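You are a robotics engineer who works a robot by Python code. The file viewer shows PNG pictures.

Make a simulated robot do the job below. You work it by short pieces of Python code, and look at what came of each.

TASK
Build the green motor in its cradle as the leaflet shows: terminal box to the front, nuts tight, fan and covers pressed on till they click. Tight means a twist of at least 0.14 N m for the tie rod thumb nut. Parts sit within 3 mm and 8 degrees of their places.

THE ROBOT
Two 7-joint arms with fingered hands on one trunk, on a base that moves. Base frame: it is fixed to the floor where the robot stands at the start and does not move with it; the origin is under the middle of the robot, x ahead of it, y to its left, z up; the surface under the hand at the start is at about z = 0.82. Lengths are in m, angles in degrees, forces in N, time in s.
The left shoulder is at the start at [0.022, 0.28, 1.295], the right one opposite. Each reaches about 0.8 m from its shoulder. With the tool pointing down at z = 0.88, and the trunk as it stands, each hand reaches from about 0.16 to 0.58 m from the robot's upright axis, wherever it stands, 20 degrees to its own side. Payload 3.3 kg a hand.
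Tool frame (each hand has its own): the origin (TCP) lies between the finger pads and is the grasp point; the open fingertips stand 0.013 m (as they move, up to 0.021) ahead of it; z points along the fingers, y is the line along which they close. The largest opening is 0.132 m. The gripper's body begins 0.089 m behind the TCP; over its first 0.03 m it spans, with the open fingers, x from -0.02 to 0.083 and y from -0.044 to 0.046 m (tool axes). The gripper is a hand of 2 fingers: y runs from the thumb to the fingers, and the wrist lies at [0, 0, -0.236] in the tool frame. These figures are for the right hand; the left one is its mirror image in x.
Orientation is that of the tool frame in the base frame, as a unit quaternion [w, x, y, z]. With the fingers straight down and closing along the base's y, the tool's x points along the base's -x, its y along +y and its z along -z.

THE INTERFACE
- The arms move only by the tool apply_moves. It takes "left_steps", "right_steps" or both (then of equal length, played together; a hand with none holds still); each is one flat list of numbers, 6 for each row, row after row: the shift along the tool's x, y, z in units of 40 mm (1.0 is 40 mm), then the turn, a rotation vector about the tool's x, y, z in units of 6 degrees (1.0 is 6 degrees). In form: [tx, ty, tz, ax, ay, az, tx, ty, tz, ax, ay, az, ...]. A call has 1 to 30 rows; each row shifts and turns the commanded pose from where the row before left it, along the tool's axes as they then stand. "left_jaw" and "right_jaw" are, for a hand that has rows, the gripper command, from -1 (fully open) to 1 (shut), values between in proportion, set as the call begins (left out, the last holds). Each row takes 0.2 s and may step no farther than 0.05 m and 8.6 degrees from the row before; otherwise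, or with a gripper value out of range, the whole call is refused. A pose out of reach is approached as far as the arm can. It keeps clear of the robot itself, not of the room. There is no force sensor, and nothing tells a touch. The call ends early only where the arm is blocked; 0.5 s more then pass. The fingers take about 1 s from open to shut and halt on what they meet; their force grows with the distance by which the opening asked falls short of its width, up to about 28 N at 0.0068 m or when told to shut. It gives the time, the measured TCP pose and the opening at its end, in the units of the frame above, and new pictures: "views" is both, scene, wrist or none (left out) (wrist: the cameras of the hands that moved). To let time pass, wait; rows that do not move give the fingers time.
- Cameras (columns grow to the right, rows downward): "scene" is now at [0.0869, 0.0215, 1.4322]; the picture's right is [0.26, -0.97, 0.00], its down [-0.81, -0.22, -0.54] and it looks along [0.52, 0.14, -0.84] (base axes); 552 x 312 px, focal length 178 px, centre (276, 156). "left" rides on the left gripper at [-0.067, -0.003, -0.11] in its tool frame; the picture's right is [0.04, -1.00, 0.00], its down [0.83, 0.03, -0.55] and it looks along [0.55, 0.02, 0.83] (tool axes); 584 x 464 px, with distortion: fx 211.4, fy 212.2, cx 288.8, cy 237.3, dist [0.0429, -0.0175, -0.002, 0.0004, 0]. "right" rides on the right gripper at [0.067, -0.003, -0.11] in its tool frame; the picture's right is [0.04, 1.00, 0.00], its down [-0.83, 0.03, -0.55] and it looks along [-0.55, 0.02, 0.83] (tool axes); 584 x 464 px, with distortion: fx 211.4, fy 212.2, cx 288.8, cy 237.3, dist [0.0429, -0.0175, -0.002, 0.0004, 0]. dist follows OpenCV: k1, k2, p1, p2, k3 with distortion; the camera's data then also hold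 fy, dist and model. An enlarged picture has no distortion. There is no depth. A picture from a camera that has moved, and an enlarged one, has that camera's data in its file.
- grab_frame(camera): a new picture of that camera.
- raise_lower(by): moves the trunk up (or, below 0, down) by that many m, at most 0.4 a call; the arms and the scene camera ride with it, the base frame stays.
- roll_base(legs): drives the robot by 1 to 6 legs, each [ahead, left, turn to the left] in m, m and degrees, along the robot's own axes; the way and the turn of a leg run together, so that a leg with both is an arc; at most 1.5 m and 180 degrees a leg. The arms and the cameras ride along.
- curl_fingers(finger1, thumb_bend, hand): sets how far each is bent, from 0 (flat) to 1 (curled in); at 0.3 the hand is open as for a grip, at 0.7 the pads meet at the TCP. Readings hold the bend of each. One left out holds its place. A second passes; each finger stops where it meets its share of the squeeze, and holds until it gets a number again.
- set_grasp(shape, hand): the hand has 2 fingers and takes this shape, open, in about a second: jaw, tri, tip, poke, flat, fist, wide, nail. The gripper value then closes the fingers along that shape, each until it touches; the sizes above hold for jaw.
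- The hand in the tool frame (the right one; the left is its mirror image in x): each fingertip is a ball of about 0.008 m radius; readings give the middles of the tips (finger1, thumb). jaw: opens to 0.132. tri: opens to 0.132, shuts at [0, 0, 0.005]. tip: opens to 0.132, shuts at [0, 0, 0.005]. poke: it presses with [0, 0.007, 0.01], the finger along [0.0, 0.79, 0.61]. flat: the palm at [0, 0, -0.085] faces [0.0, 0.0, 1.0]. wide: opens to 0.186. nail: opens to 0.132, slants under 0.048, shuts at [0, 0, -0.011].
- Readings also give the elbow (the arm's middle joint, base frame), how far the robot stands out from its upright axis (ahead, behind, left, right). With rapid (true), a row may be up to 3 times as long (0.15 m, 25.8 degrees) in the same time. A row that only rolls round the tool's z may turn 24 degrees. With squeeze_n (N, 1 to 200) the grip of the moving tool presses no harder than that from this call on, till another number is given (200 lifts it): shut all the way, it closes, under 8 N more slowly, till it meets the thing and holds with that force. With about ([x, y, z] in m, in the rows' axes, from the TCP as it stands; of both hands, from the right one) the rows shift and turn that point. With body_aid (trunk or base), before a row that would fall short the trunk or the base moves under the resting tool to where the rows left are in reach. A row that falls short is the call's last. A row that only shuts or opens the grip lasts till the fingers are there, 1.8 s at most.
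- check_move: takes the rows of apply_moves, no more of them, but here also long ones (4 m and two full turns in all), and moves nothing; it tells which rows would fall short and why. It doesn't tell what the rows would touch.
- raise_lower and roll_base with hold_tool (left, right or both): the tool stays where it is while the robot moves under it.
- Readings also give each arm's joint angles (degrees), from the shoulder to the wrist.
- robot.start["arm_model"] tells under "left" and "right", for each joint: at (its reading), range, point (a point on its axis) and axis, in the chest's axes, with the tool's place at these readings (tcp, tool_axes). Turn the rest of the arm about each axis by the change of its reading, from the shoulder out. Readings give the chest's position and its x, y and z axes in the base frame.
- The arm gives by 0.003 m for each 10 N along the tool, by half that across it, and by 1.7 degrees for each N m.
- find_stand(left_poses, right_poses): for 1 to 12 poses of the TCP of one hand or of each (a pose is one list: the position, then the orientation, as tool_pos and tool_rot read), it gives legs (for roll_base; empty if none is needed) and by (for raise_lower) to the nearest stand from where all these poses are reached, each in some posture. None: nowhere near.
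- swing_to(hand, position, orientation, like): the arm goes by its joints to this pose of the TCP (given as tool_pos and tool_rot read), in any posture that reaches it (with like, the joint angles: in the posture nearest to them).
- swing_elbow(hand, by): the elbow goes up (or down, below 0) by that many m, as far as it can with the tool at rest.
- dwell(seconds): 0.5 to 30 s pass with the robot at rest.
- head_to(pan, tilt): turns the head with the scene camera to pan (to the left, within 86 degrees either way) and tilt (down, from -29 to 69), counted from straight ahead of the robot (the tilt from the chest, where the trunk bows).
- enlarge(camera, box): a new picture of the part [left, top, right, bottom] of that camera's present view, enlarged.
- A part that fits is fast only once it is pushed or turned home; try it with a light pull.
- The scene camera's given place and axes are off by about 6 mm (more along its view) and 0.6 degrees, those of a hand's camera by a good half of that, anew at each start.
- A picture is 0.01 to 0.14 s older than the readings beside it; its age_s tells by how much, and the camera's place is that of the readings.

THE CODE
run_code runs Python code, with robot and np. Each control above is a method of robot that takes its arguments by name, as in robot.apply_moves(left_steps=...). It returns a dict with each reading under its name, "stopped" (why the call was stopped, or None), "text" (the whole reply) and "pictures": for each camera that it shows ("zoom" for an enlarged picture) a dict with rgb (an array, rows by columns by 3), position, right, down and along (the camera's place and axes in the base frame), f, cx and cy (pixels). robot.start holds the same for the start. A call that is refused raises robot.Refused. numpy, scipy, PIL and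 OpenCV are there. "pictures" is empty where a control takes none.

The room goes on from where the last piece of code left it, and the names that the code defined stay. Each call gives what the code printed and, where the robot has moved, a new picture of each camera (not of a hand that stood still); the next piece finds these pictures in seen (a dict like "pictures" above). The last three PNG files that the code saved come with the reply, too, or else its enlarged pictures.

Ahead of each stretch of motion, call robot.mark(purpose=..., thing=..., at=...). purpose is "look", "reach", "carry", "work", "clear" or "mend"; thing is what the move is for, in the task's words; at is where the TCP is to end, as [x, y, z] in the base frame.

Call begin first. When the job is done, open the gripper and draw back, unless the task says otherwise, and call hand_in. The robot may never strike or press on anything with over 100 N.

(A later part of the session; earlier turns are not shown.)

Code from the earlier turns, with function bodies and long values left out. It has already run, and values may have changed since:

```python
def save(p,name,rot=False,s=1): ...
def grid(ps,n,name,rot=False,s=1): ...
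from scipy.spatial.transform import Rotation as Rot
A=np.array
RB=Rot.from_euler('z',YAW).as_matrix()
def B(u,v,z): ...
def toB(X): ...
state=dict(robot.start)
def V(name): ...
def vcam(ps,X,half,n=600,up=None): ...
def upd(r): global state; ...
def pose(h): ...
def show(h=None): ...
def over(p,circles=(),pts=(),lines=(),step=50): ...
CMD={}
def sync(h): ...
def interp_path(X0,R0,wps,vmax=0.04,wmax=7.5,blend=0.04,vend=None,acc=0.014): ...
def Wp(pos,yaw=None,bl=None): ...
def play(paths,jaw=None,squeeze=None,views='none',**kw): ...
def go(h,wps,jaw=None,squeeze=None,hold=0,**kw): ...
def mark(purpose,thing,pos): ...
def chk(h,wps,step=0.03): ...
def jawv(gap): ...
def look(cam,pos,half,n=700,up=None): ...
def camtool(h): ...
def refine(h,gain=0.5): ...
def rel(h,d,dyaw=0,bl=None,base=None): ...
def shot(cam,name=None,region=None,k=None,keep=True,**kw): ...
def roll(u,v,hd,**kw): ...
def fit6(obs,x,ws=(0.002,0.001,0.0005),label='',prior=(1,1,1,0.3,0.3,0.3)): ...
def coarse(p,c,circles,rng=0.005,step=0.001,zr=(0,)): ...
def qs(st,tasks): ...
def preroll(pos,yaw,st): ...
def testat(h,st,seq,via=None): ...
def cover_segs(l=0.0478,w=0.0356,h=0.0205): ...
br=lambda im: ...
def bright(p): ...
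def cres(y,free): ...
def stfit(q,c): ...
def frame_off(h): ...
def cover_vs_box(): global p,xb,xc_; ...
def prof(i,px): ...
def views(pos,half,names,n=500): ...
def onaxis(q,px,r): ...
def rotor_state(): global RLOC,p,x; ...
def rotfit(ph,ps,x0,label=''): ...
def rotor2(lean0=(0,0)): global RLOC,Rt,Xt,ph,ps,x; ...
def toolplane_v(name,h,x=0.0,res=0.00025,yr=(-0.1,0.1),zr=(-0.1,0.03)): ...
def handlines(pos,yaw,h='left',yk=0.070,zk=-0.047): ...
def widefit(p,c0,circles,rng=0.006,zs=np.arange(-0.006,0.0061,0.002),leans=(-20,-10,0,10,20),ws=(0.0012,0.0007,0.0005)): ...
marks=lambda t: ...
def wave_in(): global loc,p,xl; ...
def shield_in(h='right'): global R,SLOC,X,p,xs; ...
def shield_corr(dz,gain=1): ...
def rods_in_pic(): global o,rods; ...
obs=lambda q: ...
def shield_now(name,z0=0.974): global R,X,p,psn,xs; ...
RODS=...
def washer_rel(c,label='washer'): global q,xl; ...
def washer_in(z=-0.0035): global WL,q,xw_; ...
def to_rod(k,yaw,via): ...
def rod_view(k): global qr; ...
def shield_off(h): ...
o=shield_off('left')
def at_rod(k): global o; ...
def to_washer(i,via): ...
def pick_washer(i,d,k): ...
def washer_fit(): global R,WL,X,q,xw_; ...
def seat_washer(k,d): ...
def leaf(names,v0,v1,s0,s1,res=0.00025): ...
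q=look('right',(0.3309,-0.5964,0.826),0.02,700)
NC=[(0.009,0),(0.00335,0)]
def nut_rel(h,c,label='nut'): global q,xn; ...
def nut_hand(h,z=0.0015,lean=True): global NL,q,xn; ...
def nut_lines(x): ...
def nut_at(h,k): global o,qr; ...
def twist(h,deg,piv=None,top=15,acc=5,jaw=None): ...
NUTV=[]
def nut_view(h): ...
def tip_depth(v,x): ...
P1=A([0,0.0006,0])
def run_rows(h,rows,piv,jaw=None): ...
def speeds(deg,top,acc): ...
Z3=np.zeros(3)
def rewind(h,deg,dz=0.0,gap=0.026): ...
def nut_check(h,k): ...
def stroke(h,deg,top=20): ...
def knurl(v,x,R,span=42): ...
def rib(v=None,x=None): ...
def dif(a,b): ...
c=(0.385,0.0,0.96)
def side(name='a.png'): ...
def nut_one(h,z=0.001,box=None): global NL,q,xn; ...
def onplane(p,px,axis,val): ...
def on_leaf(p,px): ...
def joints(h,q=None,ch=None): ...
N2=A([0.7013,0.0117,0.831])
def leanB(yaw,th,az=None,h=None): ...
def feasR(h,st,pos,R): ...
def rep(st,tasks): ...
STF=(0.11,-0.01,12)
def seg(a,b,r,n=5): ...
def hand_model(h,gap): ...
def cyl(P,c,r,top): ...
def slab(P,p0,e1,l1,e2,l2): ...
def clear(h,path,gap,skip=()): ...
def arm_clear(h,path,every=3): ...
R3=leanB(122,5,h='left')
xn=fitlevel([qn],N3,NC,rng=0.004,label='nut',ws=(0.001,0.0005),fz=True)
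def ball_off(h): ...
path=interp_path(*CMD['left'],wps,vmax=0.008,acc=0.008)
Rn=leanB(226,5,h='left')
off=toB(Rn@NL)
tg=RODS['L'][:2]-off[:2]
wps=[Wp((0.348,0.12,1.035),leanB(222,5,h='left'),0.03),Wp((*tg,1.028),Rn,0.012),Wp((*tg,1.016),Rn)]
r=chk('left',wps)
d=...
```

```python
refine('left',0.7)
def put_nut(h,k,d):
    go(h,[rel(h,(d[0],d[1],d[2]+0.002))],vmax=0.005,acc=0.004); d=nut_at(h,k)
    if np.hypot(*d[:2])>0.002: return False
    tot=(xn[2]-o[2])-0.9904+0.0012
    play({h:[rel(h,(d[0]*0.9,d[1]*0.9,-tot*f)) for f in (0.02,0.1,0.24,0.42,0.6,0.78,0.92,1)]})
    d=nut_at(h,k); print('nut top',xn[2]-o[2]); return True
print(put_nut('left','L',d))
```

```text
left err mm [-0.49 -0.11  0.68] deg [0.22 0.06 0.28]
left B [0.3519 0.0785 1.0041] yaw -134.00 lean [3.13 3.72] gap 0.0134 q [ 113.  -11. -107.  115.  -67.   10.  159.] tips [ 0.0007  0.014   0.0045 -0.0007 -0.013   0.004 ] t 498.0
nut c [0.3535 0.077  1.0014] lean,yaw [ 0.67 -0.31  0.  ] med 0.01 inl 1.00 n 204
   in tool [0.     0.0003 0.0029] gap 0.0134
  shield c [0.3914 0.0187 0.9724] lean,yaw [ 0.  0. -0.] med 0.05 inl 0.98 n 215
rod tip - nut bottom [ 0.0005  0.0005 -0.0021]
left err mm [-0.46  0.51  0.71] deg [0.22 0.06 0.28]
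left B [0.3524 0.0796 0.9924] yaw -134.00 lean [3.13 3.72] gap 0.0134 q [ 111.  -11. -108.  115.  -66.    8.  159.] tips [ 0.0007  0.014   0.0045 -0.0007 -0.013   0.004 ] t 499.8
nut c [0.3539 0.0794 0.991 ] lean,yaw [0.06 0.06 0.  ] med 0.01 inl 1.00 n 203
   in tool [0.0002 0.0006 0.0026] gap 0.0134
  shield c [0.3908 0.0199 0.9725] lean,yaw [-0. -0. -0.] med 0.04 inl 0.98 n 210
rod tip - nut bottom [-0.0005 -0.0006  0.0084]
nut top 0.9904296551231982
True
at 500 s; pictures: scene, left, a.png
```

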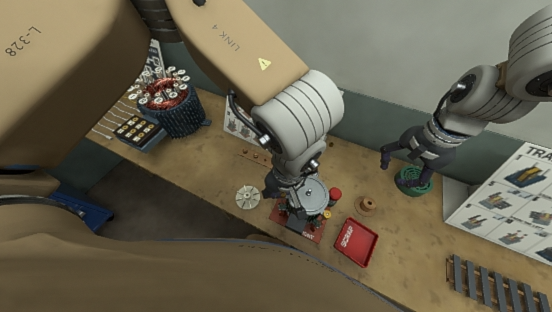

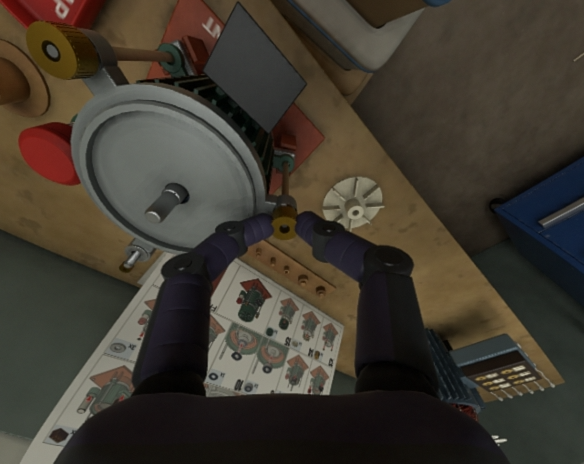

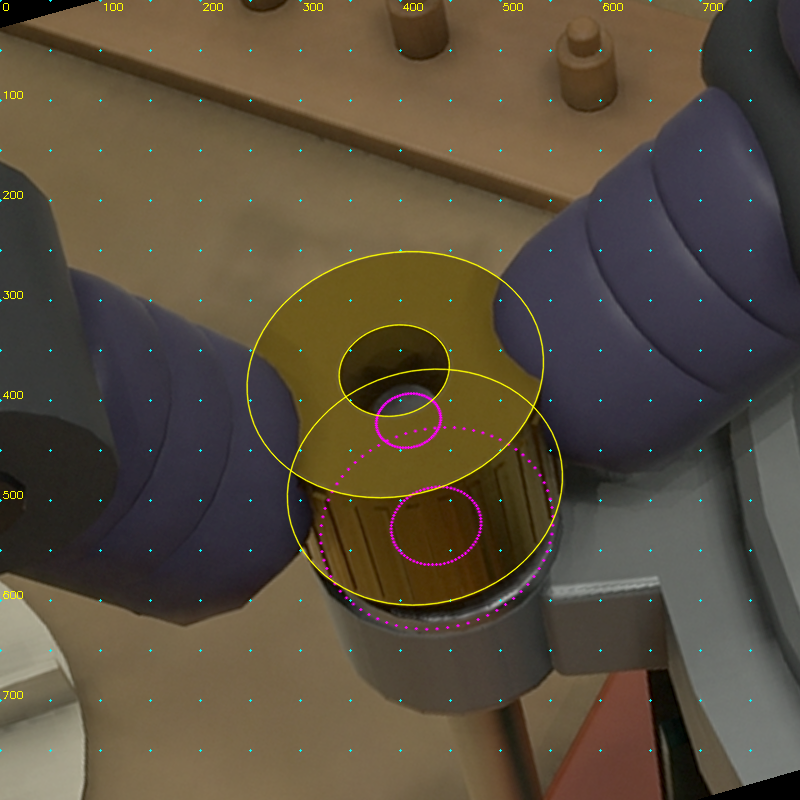

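```python
def run_poses(h,steps,piv,jaw=None,squeeze=None):
    """steps: (P,R) of the tool point piv, base frame"""
    X,R=CMD[h]; P=X+R@piv; flat=[]
    for Pn,Rn in steps:
        row=np.r_[R.T@(Pn-P)/0.04,np.degrees(Rot.from_matrix(R.T@Rn).as_rotvec())/6]; row[np.abs(row)<1e-7]=0; flat+=[float(a) for a in row]; P,R=Pn,Rn
    kw={h+'_steps':flat}
    if jaw is not None: kw[h+'_jaw']=float(jaw)
    if squeeze is not None: kw['squeeze_n']=squeeze
    r=upd(robot.apply_moves(about=[float(a) for a in piv],views='none',**kw)); CMD[h]=(P-R@piv,R)
    if r['stopped']: print(r['text'][:200]); sync(h)
    X,R=pose(h); print(h,'err mm',np.round(toB(X-CMD[h][0])*1e3,2),'deg',np.round(np.degrees(toB(Rot.from_matrix(R@CMD[h][1].T).as_rotvec())),2)); show(h); return r
def Rz(a): return Rot.from_euler('z',a,degrees=True).as_matrix()
def uprightR(R):
    z=R[:,2]; k=np.cross(z,[0,0,-1.]); return Rot.from_rotvec(k/np.linalg.norm(k)*np.arcsin(np.linalg.norm(k))).as_rotvec()
piv=A([NL[0],NL[1],0.0043]); X,R=CMD['left']; P=X+R@piv; rv=uprightR(R); steps=[]; ang=0
for f_,a_ in ((0.33,3),(0.67,6),(1,8)):
    ang+=a_; steps.append((P+[0,0,-0.0004*f_],Rz(-ang)@Rot.from_rotvec(rv*f_).as_matrix()@R))
for a_ in [12,16]+[20]*13+[13,6]:
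    steps.append((steps[-1][0],steps[-1][1]@Rz(a_)))
mark('work','thumb nut',(0.3526,0.0784,0.992))
run_poses('left',steps,piv); nut_one('left',z=0.0025); print(state['left_fingertips']); save(NUTV[-1]['rgb'],'a.png')
```

```text
left err mm [-0.24  0.25  1.78] deg [ 0.22 -0.13 -0.13]
left B [0.3528 0.0791 0.9931] yaw -98.41 lean [0.13 0.22] gap 0.0133 q [ 125.  -13. -123.  116.  -40.   14. -164.] tips [ 0.0007  0.014   0.0045 -0.0007 -0.013   0.004 ] t 504.2
nut c [0.3538 0.0788 0.9884] lean,yaw [-0. -0. -0.] med 0.01 inl 1.00 n 196
   in tool [-0.0003  0.0007  0.0029] gap 0.0133 depth 3.54 yaw -98.3
ribs: in tool 9.0  on bench 1.5 (mod 12)  l/r 8.7 9.3
[[0.0007, 0.014, 0.0045], [-0.0007, -0.013, 0.004]]
at 504 s; pictures: scene, left, a.png
```

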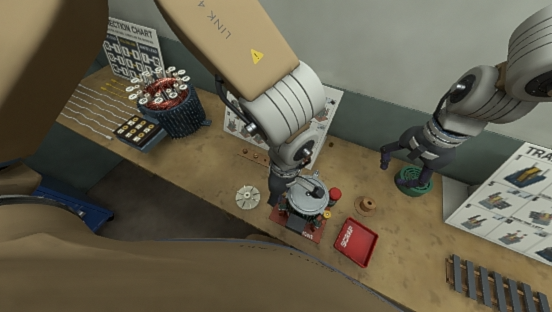

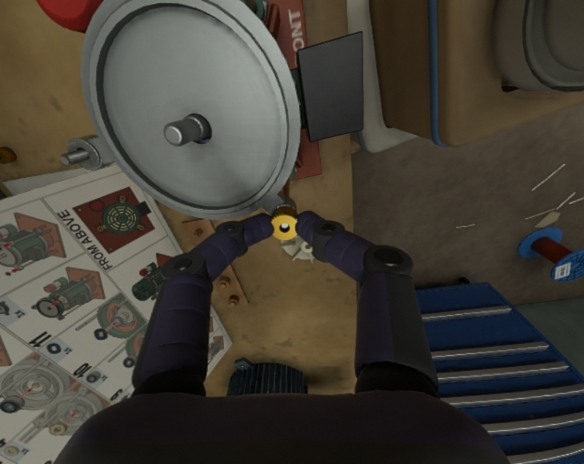

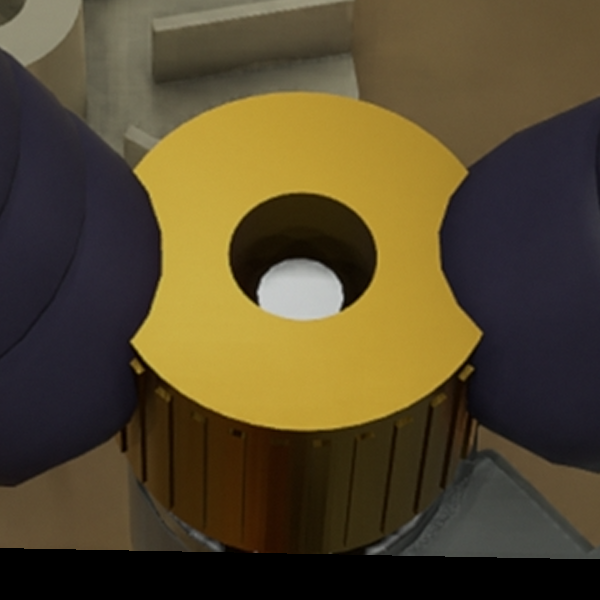

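```python
_no=nut_one
def nut_one(h,z=0.001,box=None):
    if box is None and h=='left' and z<0.006: box=[254,198,320,256]
    return _no(h,z,box)
def rewind(h,deg,dz=0.0,gap=0.025,lift=0.0075):
    s=(NL-P1)*[0.7,0.7,0]; mid=speeds(deg-12,23.5,12)
    return run_rows(h,[(Z3,0),(s+[0,0,-lift],-6)]+[(Z3,-a) for a in mid]+[(A([0,0,lift+dz]),-6)],P1,jaw=jawv(gap))
def stroke(h,deg,squeeze=8,top=20,zt=0.001,wait=3):
    s=(NL-P1)*[0.7,0.7,0]+[0,0,np.clip(NL[2]-zt,-0.001,0.0015)]
    X,R=CMD[h]; P=X+R@(P1+s); steps=[(P,R)]*(1+wait)
    for a in speeds(deg,top,7): steps.append((P,steps[-1][1]@Rz(a)))
    return run_poses(h,steps,P1,jaw=1,squeeze=squeeze)
def cycle(h,back,deg,dz=0.0005,squeeze=8):
    rewind(h,back,dz); d0=nut_one(h)
    if not (abs(NL[0])<0.0025 and abs(NL[1]-0.0006)<0.003 and -0.0015<NL[2]<0.0032): print('grip place off'); return None
    stroke(h,deg,squeeze); d1=nut_one(h); print('>>> advance %.2f of %.2f mm'%((d0-d1)*1e3,deg/360*0.97),state[h+'_fingertips'])
    return d1 if abs((d0-d1)*1e3-deg/360*0.97)<0.2 and NL[2]<0.0035 else None
for i in range(3):
    dep=cycle('left',272,272,dz=0.0008 if i==0 else 0.0005)
    if dep is None: break
grid([v['rgb'] for v in NUTV[-3:]],3,'a.png')
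```

```text
left err mm [-0.51  1.5   1.18] deg [0.36 0.05 0.22]
left B [0.3532 0.0807 0.9917] yaw 173.93 lean [-0.05  0.36] gap 0.0248 q [ 108.   -6. -106.  114.  -67.    8.  102.] tips [ 0.0007  0.0201  0.0051 -0.0005 -0.0208  0.005 ] t 508.4
nut c [0.3547 0.0787 0.9906] lean,yaw [ 0.   -0.02  0.  ] med 0.02 inl 1.00 n 237
   in tool [0.0006 0.0014 0.0018] gap 0.0248 depth 3.54 yaw 173.8
ribs: in tool 0.5  on bench 1.5 (mod 12)  l/r 0.2 0.8
left err mm [-0.68  0.76 -0.41] deg [ 0.32 -0.07  0.2 ]
left B [0.3527 0.0789 0.9893] yaw -98.09 lean [0.06 0.32] gap 0.0135 q [ 124.  -13. -123.  116.  -41.   14. -164.] tips [ 0.      0.015   0.0044  0.0002 -0.014   0.0042] t 512.8
nut c [0.353  0.0785 0.9883] lean,yaw [ 0.   -0.01 -0.  ] med 0.01 inl 1.00 n 220
   in tool [0.0001 0.0008 0.0009] gap 0.0135 depth 2.78 yaw -98.2
ribs: in tool 4.8  on bench 9.6 (mod 12)  l/r 4.6 5.1
>>> advance 0.76 of 0.73 mm [[0.0, 0.015, 0.0044], [0.0002, -0.014, 0.0042]]
left err mm [0.51 1.74 2.09] deg [0.27 0.18 0.33]
left B [0.3547 0.0804 0.9913] yaw 174.05 lean [-0.18  0.27] gap 0.0244 q [ 106.   -6. -105.  113.  -69.    8.  101.] tips [ 0.0001  0.0194  0.0056  0.0001 -0.0211  0.0049] t 517.0
nut c [0.3546 0.0786 0.9885] lean,yaw [ 0.   -0.02 -0.  ] med 0.02 inl 1.00 n 237
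   in tool [-0.0003  0.0007  0.0016] gap 0.0244 depth 2.80 yaw 173.9
ribs: in tool 8.2  on bench 9.6 (mod 12)  l/r 7.8 8.5
left err mm [-0.53  1.77  0.26] deg [ 0.38 -0.16  0.28]
left B [0.3528 0.0799 0.9889] yaw -98.01 lean [0.16 0.38] gap 0.0136 q [ 124.  -14. -124.  116.  -40.   14. -164.] tips [ 0.0007  0.0144  0.0049  0.     -0.0134  0.0039] t 522.2
nut c [0.3546 0.0788 0.9878] lean,yaw [ 0.  0. -0.] med 0.01 inl 1.00 n 215
   in tool [0.0001 0.0008 0.0015] gap 0.0136 depth 2.04 yaw -98.1
ribs: in tool 11.6  on bench 4.4 (mod 12)  l/r 11.3 11.9
>>> advance 0.76 of 0.73 mm [[0.0007, 0.0144, 0.0049], [0.0, -0.0134, 0.0039]]
left err mm [-2.05  0.47  0.96] deg [0.15 0.2  0.56]
left B [0.3521 0.0791 0.9891] yaw 174.27 lean [-0.2   0.15] gap 0.0243 q [ 106.   -6. -105.  113.  -69.    7.  102.] tips [-0.0007  0.02    0.0048 -0.0001 -0.0216  0.0047] t 526.5
nut c [0.3532 0.0791 0.9884] lean,yaw [ 0.   -0.02 -0.  ] med 0.01 inl 1.00 n 236
   in tool [0.0012 0.0003 0.0009] gap 0.0243 depth 2.06 yaw 174.3
ribs: in tool 2.2  on bench 4.4 (mod 12)  l/r 1.9 2.5
left err mm [0.05 0.65 0.45] deg [ 0.13 -0.19  0.28]
left B [0.3544 0.0789 0.9887] yaw -98.01 lean [0.19 0.13] gap 0.0103 q [ 124.  -13. -123.  116.  -40.   14. -164.] tips [ 0.0002  0.0131  0.0057 -0.0002 -0.0132  0.0054] t 532.3
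nut c [0.3538 0.078  0.9868] lean,yaw [-0. -0.  0.] med 0.01 inl 1.00 n 202
   in tool [-0.0001  0.0003  0.0018] gap 0.0103 depth 1.30 yaw -98.0
ribs: in tool 5.7  on bench 10.8 (mod 12)  l/r 5.3 6.0
>>> advance 0.76 of 0.73 mm [[0.0002, 0.0131, 0.0057], [-0.0002, -0.0132, 0.0054]]
at 532 s; pictures: scene, left, a.png
```

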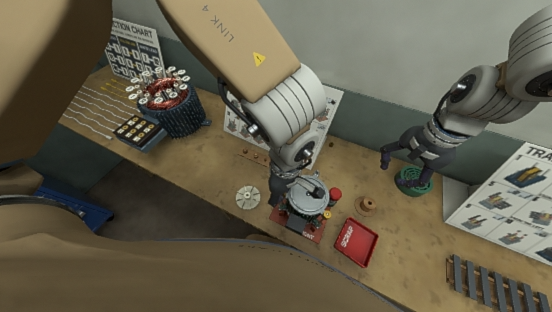

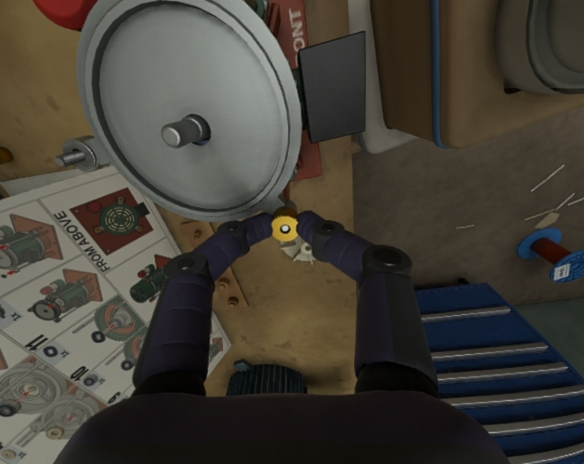

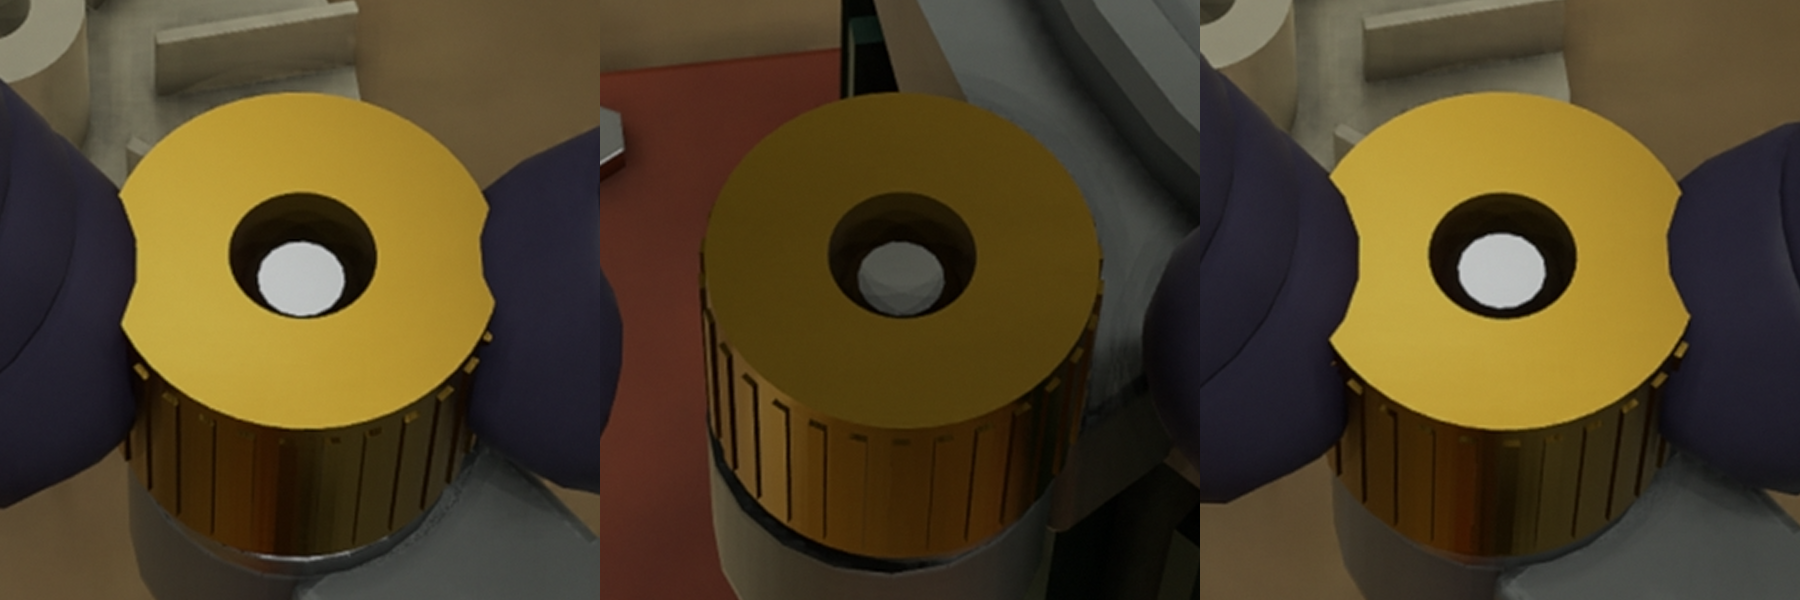

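```python
dep=cycle('left',270,255,dz=0.0004)
a=vcam(V('x3_right'),B(*c),0.085,900); b=look('right',c,0.085,900); save(np.concatenate([over(a),over(b)],1),'a.png')
wps=[rel('left',(0,0,0.03),dyaw=10,bl=0.015),Wp((0.355,0.15,1.035),-20,0.03),Wp((0.36,0.26,0.99),85)]
r=chk('left',wps)
```

```text
left err mm [-1.45  0.46  0.55] deg [0.27 0.18 0.15]
left B [0.3533 0.0792 0.9884] yaw 171.87 lean [-0.18  0.27] gap 0.0264 q [ 107.   -6. -106.  113.  -67.    8.   99.] tips [-0.0001  0.0205  0.0048  0.     -0.022   0.0047] t 536.9
nut c [0.3538 0.0788 0.9872] lean,yaw [ 0.01 -0.01 -0.  ] med 0.01 inl 1.00 n 235
   in tool [-0.001   0.0003  0.0021] gap 0.0264 depth 1.32 yaw 171.8
ribs: in tool 11.1  on bench 10.6 (mod 12)  l/r 10.8 11.5
left err mm [-0.49  0.48  0.29] deg [ 0.24 -0.1   0.15]
left B [0.353  0.0789 0.987 ] yaw -83.14 lean [0.1  0.24] gap 0.0092 q [ 122.  -12. -121.  116.  -44.   13. -150.] tips [ 0.0004  0.0129  0.0051 -0.0003 -0.0113  0.0037] t 541.2
nut c [0.3543 0.0781 0.9862] lean,yaw [ 0. -0.  0.] med 0.01 inl 1.00 n 192
   in tool [-0.0002  0.0006  0.0013] gap 0.0092 depth 0.60 yaw -83.2
ribs: in tool 3.6  on bench 11.4 (mod 12)  l/r 3.3 4.0
>>> advance 0.72 of 0.69 mm [[0.0004, 0.0129, 0.0051], [-0.0003, -0.0113, 0.0037]]
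29 rows: every row is in reach
at 541 s; pictures: scene, left, a.png
```

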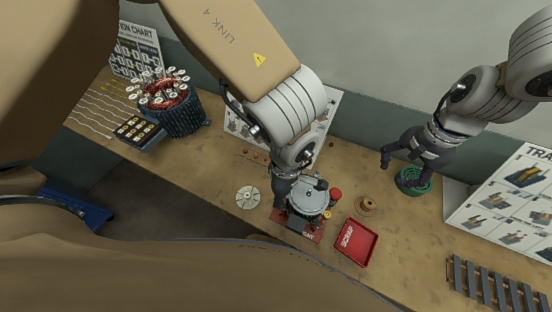

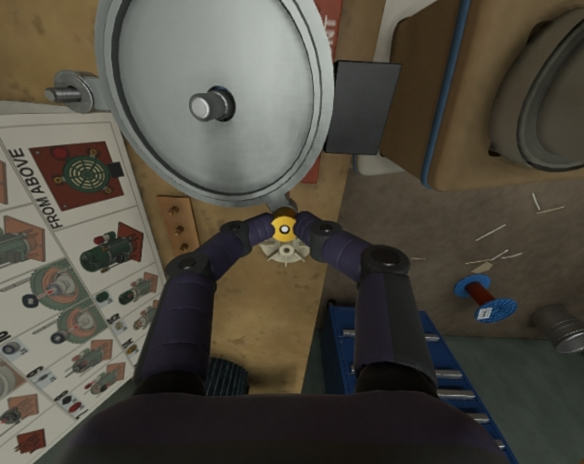

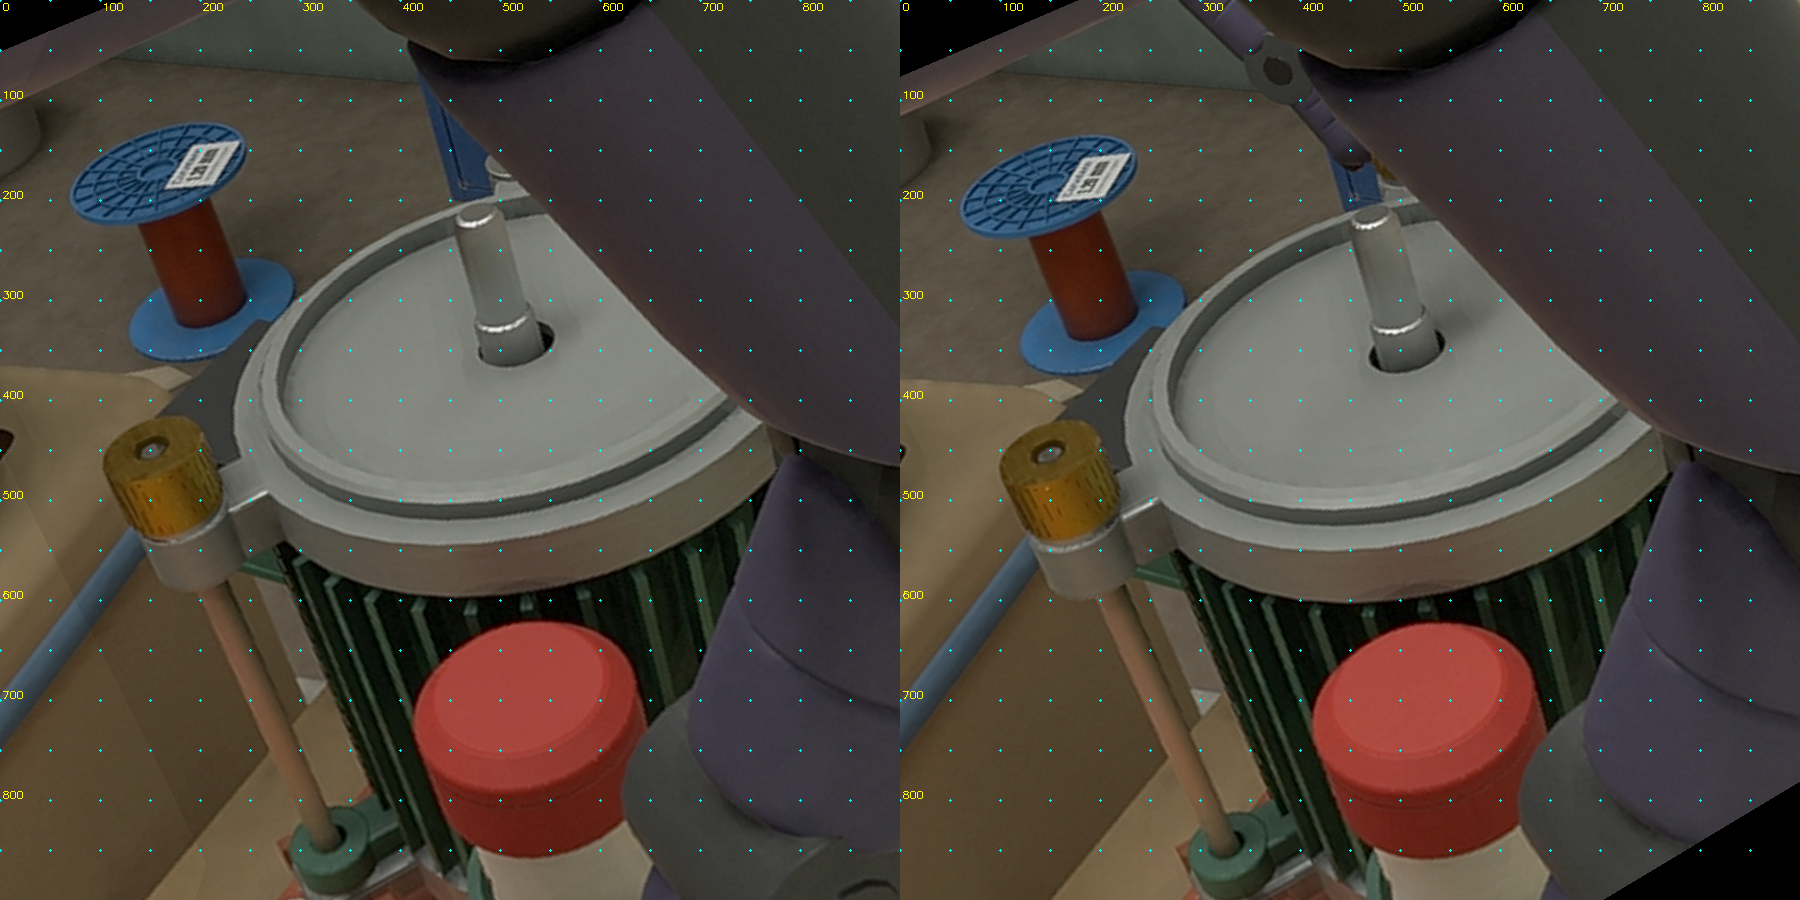

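```python
mark('clear','thumb nut',(0.365,0.25,1.0))
wps=[rel('left',(0,0,0.028),dyaw=12,bl=0.012),Wp((0.355,0.14,1.03),10,0.03),Wp((0.365,0.25,1.0),105)]
path=[CMD['left']]+interp_path(*CMD['left'],wps,wmax=8.4); print(len(path))
play({'left':path},jaw={'left':jawv(0.026)})
shot('left','x4_left')
for yw,th_ in ((45,28),(35,35),(50,22)):
    R2=leanB(yw,th_,h='right'); back_=toB(R2@A([0,0,-1.])); 
    wps=[Wp(tuple(N2+0.11*back_+[0,0,0.02]),R2,0.03),Wp(tuple(N2+[0,0,0.02]),R2,0.008),Wp(tuple(N2),R2)]
    print(yw,th_); clear('right',interp_path(*CMD['right'],wps,vmax=0.01,acc=0.01),0.028); chk('right',wps)
```

```text
26
left err mm [-1.83 -0.08  0.7 ] deg [ 0.  0. -0.]
left B [0.3632 0.2499 1.0007] yaw 105.00 lean [0. 0.] gap 0.0271 q [ 117.   25. -123.  128.  -59.    7.   12.] tips [-0.0004  0.0215  0.0047 -0.0001 -0.0222  0.0048] t 548.0
locate x4_left feat 1572 pts 674 nz(B mm) [-0.21 -0.85  0.68] [ 0.08 -0.07 -0.11] sd [0.18 0.13 0.17 0.02 0.04 0.01]
45 28
   wall       29.7 mm  finger  at [0.701 0.012 0.841]
   leaflet    29.5 mm  finger  at [ 0.682 -0.008  0.903]
23 rows: every row is in reach
35 35
   wall       32.0 mm  finger  at [0.701 0.012 0.841]
   leaflet    23.4 mm  finger  at [ 0.673 -0.008  0.9  ]
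24 rows: every row is in reach
50 22
   wall       26.5 mm  finger  at [0.701 0.012 0.841]
   leaflet    28.5 mm  body    at [0.697 0.006 0.869]
22 rows: right hand would fall short: row 22 (row 22: joint 3 at its end (1 is at the shoulder); short by 0.01 m and 0.0 degrees; another posture of the arm reaches the last pose; with body_aid the robot looks for a place from which the ro
    at [[0.701, 0.012, 0.831]]
at 548 s; pictures: scene, left, 2854_zoom.png, 2855_zoom.png, 2856_zoom.png
```

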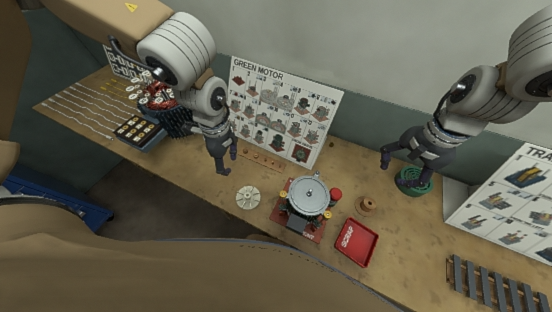

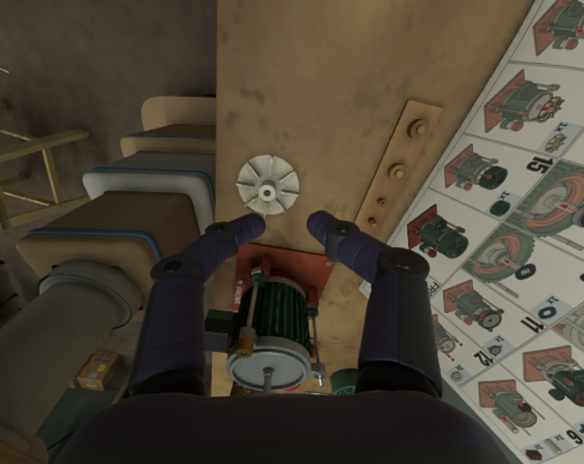

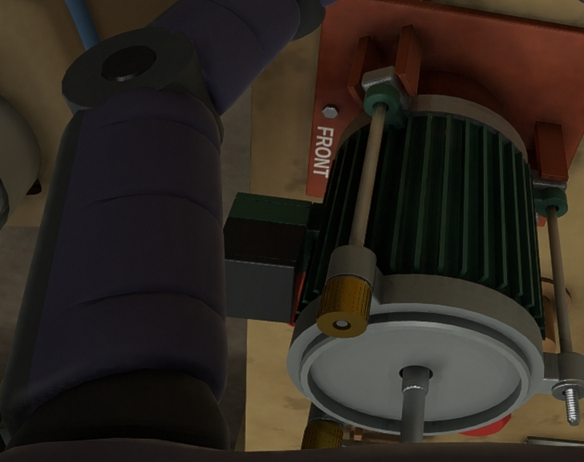

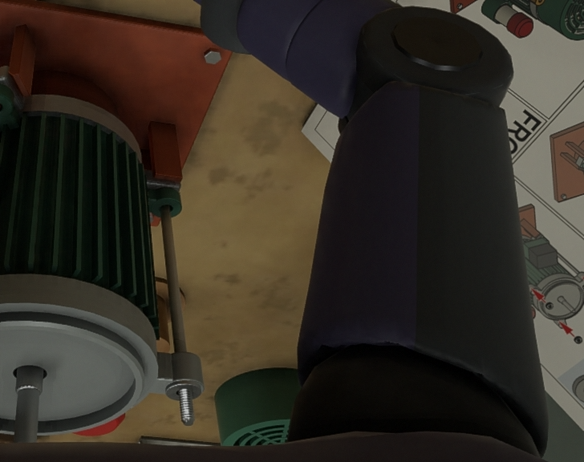

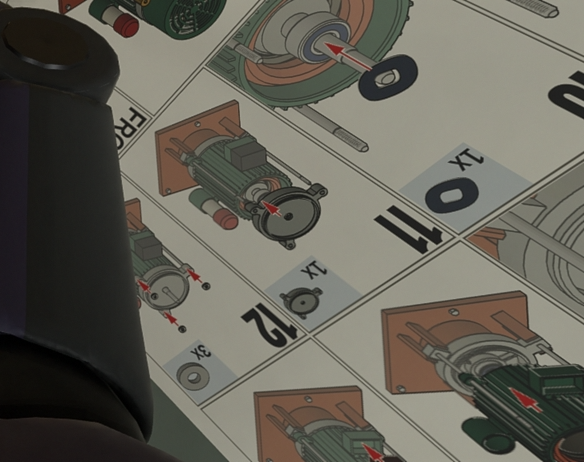

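```python
R2=leanB(45,32,h='right'); back_=toB(R2@A([0,0,-1.])); bo=toB(R2@A([0,0,0.005]))
T2=N2-bo+[0,0,-0.002]
wps=[Wp(tuple(T2+0.10*back_+[0,-0.005,0.025]),R2,0.03),Wp(tuple(T2+[0,0,0.016]),R2)]
path=interp_path(*CMD['right'],wps,vmax=0.02,acc=0.02); clear('right',path,0.028); arm_clear('right',path,every=8)
r=chk('right',wps+[Wp(tuple(T2-[0,0,0.004]),R2)])
if 'short' not in r['text'].split('\n')[0]:
    mark('reach','thumb nut',tuple(T2))
    go('right',wps,jaw=jawv(0.028),squeeze=12,wmax=8.2,vend=0.006,acc=0.012)
    d=nut_rel('right',N2); e=d-ball_off('right'); print('nut top - ball centres',e); save(over(q,[np.r_[xn[:3],0.009]]),'a.png')
```

```text
wall       31.4 mm  finger  at [0.699 0.01  0.849]
   leaflet    34.4 mm  body    at [0.699 0.01  0.849]
   [ 0.519 -0.135  1.033] [ 115   26 -116  107  -67   17  -51] e 0 203 mm wall drum5
   [ 0.604 -0.074  0.98 ] [  97   30 -109   93  -53    2  -10] e 0 148 mm wall drum5
   [ 0.679 -0.013  0.9  ] [  80   18 -105   69  -38  -12   14] e 0 119 mm wall drum6
   [0.699 0.01  0.849] [  73    6 -108   44  -32   -3    7] e 0 78 mm leaflet drum6
23 rows: every row is in reach
right err mm [-0.07 -5.4   1.86] deg [-0.03 -0.22 -0.42]
right B [0.6994 0.0044 0.8511] yaw 44.58 lean [21.81 21.29] gap 0.0273 q [  73.    9. -106.   50.  -33.   -6.    7.] tips [ 0.0001  0.0212  0.005  -0.0003 -0.0227  0.0054] t 553.0
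nut c [0.7032 0.0125 0.8295] lean,yaw [ 0.  0. -0.] med 0.02 inl 1.00 n 240
   nut top - TCP [ 0.0028  0.0089 -0.021 ] tool [0.0042 0.0043 0.0222] tips [[0.0001, 0.0212, 0.005], [-0.0003, -0.0227, 0.0054]]
nut top - ball centres [ 0.0004  0.0075 -0.0168]
at 553 s; pictures: scene, right, a.png
```

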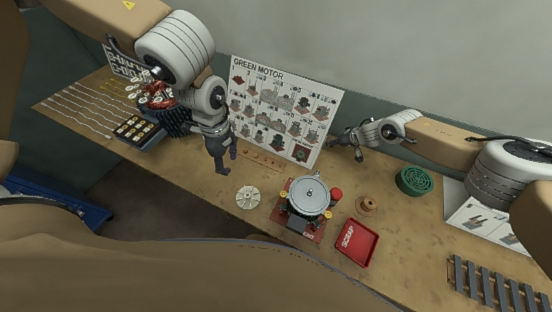

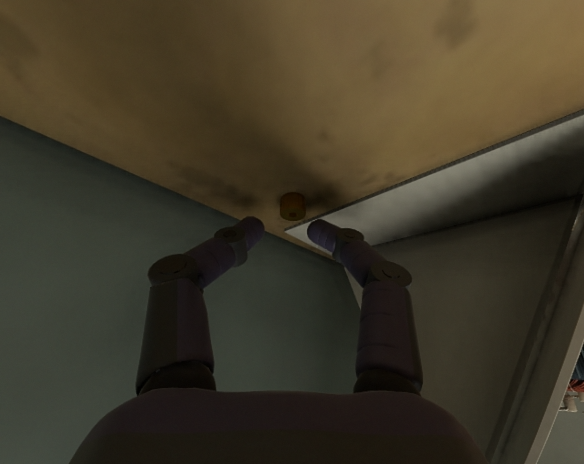

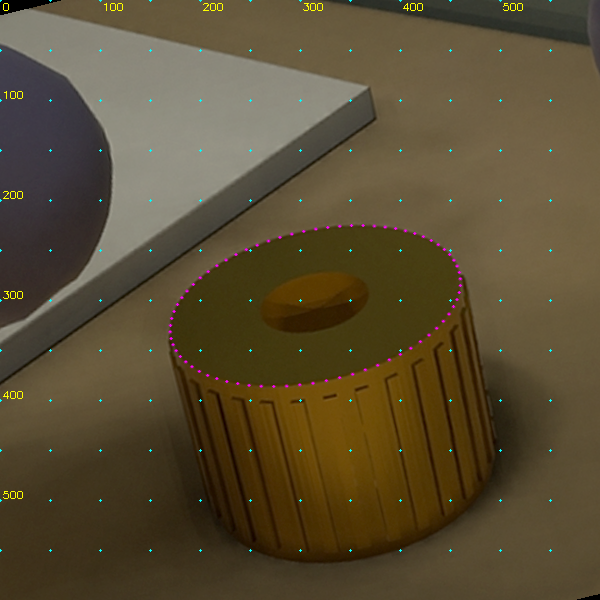

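```python
e0=e+[0,0,-0.002]
go('right',[rel('right',(e0[0],e0[1],-0.006),bl=0.003),rel('right',e0)],vmax=0.006,acc=0.004,vend=0.002)
d=nut_rel('right',xn[:3]); e=d-ball_off('right'); print('nut top - ball centres',e); save(over(q,[np.r_[xn[:3],0.009]]),'a.png')
```

```text
right err mm [ 2.34 -5.31  4.53] deg [ 0.05 -0.2  -0.29]
right B [0.7022 0.012  0.835 ] yaw 44.71 lean [21.75 21.4 ] gap 0.0274 q [  71.    5. -107.   42.  -31.   -4.    5.] tips [ 0.0001  0.0212  0.005  -0.0003 -0.0227  0.0054] t 554.4
nut c [0.7031 0.0131 0.8303] lean,yaw [ 0.  0. -0.] med 0.02 inl 1.00 n 231
   nut top - TCP [ 0.0007  0.0019 -0.0039] tool [0.0006 0.0009 0.0043] tips [[0.0001, 0.0212, 0.005], [-0.0003, -0.0227, 0.0054]]
nut top - ball centres [-0.0017  0.0005  0.0003]
at 554 s; pictures: scene, right, a.png
```

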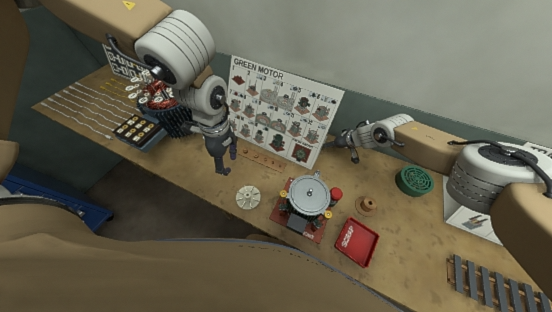

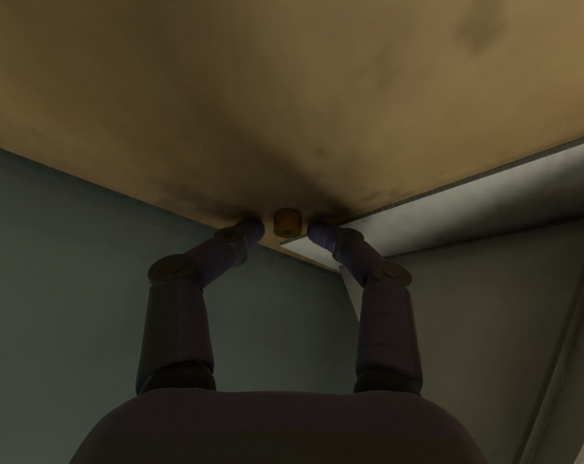

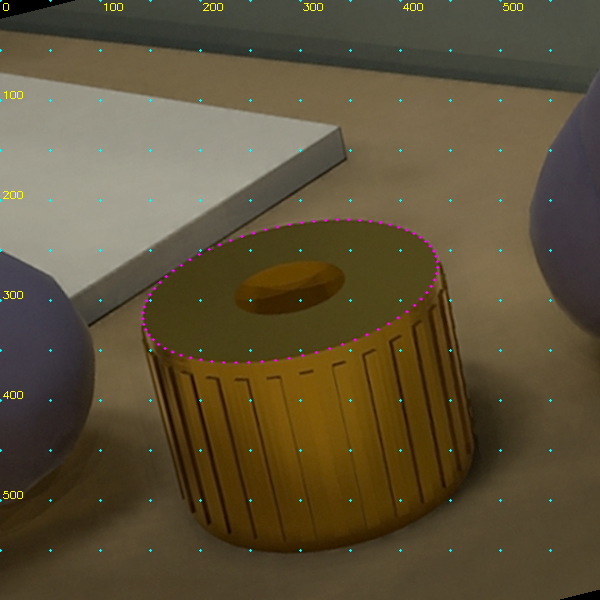

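```python
X,R=camtool('right'); t=A(state['right_fingertips']); tips=[X+toB(R@p) for p in t]; print(tips)
v1=look('right',N2+[0,0,-0.004],0.038,900); v2=look('scene',N2,0.038,900)
th=np.linspace(0,2*np.pi,50)
def sph(p,c_,r_=0.008):
    d_=c_-toB(p['position']); d_/=np.linalg.norm(d_); e1=np.cross(d_,[0,0,1]); e1/=np.linalg.norm(e1); e2=np.cross(d_,e1); return [c_+r_*(np.cos(a)*e1+np.sin(a)*e2) for a in th]
def gam(im): return (255*(im/255.)**0.6).astype(np.uint8)
v1['rgb']=gam(v1['rgb'])
save(np.concatenate([over(v1,lines=[sph(v1,c_) for c_ in tips]),over(v2)],1),'a.png')
```

```text
[array([0.6894, 0.0281, 0.8298]), array([ 0.7207, -0.0027,  0.8299])]
at 554 s; pictures: a.png
```

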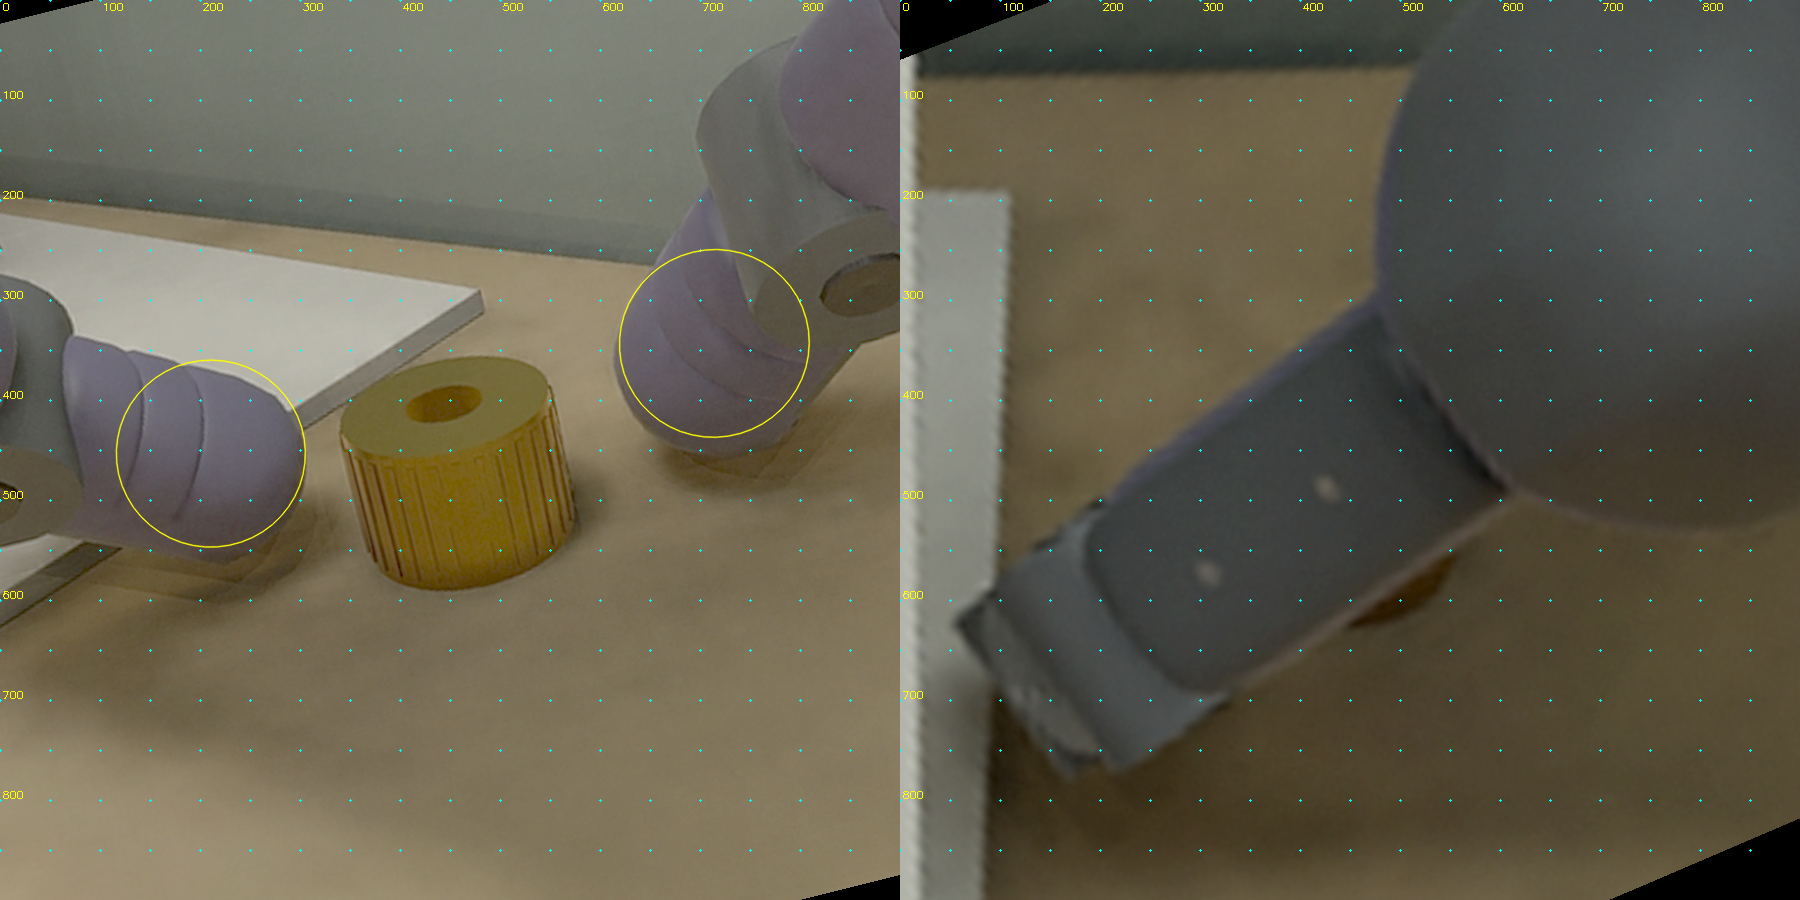

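```python
play({'right':[rel('right',(e[0]*0.9,e[1]*0.9,-0.0005)),rel('right',(e[0]*0.9,e[1]*0.9,-0.0016))]})
d=nut_rel('right',xn[:3]); e=d-ball_off('right'); print('nut top - ball centres',e)
```

```text
right err mm [ 3.56 -5.48  5.93] deg [-0.05 -0.45 -0.57]
right B [0.7019 0.0123 0.8348] yaw 44.43 lean [22.07 21.21] gap 0.029 q [  71.    5. -107.   42.  -31.   -4.    5.] tips [ 0.0001  0.0212  0.005  -0.0003 -0.0227  0.0054] t 555.1
nut c [0.7025 0.014  0.8311] lean,yaw [0. 0. 0.] med 0.02 inl 0.99 n 222
   nut top - TCP [ 0.0011  0.0017 -0.0038] tool [0.0004 0.0005 0.0042] tips [[0.0001, 0.0212, 0.005], [-0.0003, -0.0227, 0.0054]]
nut top - ball centres [-0.0014  0.0004  0.0005]
at 555 s; pictures: scene, 2880_zoom.png
```

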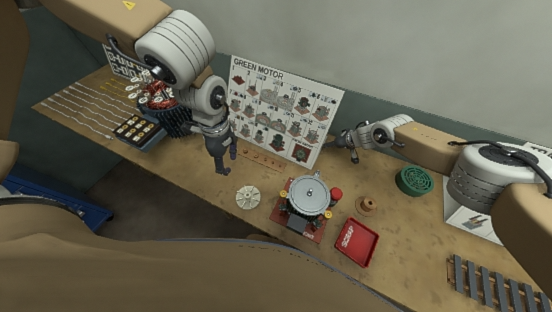

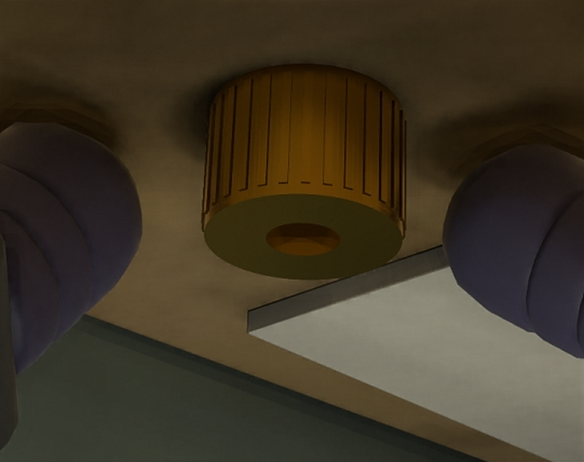

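```python
play({'right':[rel('right',(0,0,0.0024))]*6},jaw={'right':1},squeeze=10)
def nut_hand2(h):
    """leaning hand: nut top near the middle of the two tips"""
    global q,xn,NL
    X,R=camtool(h); m=X+toB(R@A(state[h+'_fingertips']).mean(0)); c=m+[0,0,0.0008]; q=look(h,c,0.018,700)
    c=coarse(q,c,NC,rng=0.003,step=0.0005)
    xn=fit6([(q,(0,0,0),0.009),(q,(0,0,0),0.00335)],np.r_[c,0,0,0],ws=(0.001,0.0005,0.0003),label='nut',prior=(1,1,1,1,1,1e-6))
    NL=R.T@RB@(xn[:3]-X); print('   in tool',NL,'top - tips',xn[:3]-m,state[h+'_fingertips']); q['rgb']=gam(q['rgb']); return xn
nut_hand2('right'); save(over(q,lines=nut_lines(xn)),'a.png')
```

```text
right err mm [ 3.68 -6.97  2.13] deg [-0.03 -0.22 -0.42]
right B [0.702  0.0109 0.8334] yaw 44.58 lean [21.81 21.29] gap 0.0138 q [  71.    5. -107.   43.  -31.   -4.    5.] tips [-0.0008  0.0143  0.005  -0.0004 -0.0149  0.0039] t 556.6
nut c [0.7013 0.0125 0.831 ] lean,yaw [-0.72 -0.2   0.  ] med 0.02 inl 0.99 n 197
   in tool [ 0.0004 -0.0002  0.0038] top - tips [-0.0009 -0.0007  0.    ] [[-0.0008, 0.0143, 0.005], [-0.0004, -0.0149, 0.0039]]
at 557 s; pictures: scene, right, a.png
```

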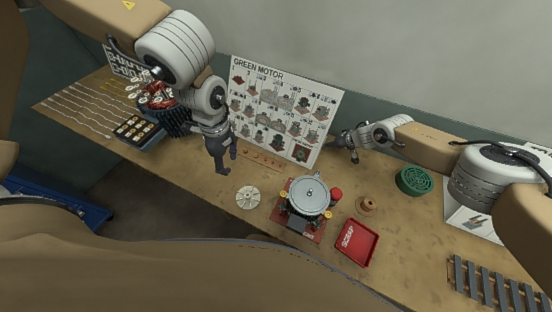

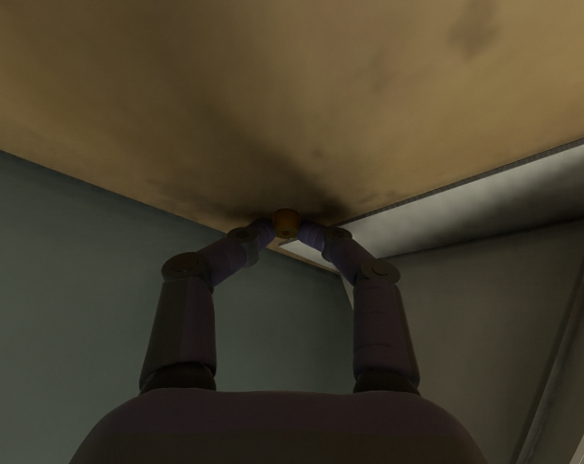

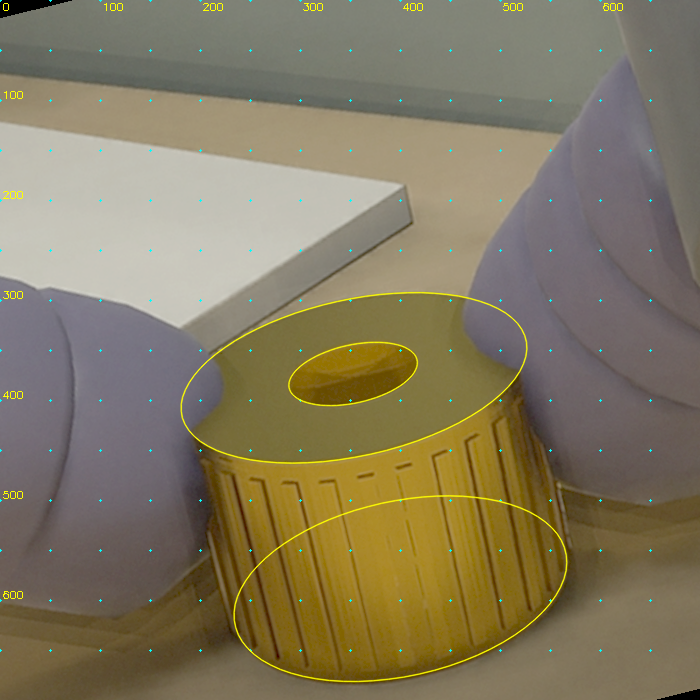

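```python
mark('carry','thumb nut',(0.459,0.0208,0.994))
NL0=NL.copy()
go('right',[rel('right',(-0.002,-0.002,0.010))],vmax=0.0025,acc=0.0015,vend=0.0025)
nut_hand2('right'); print('creep',NL-NL0); save(over(q,lines=nut_lines(xn)),'a.png')
```

```text
right err mm [ 1.41 -6.62  3.33] deg [ 0.   -0.21 -0.51]
right B [0.6977 0.0092 0.8446] yaw 44.49 lean [21.84 21.28] gap 0.0134 q [  72.    7. -108.   47.  -31.   -6.    8.] tips [-0.0008  0.0143  0.005   0.     -0.0148  0.0057] t 558.1
nut c [0.6987 0.0107 0.8392] lean,yaw [-0.56 -0.2   0.  ] med 0.01 inl 0.99 n 193
   in tool [ 0.0006 -0.0002  0.0039] top - tips [-0.0012 -0.0011  0.0007] [[-0.0008, 0.0143, 0.005], [0.0, -0.0148, 0.0057]]
creep [0.0002 0.     0.    ]
at 558 s; pictures: scene, right, a.png
```

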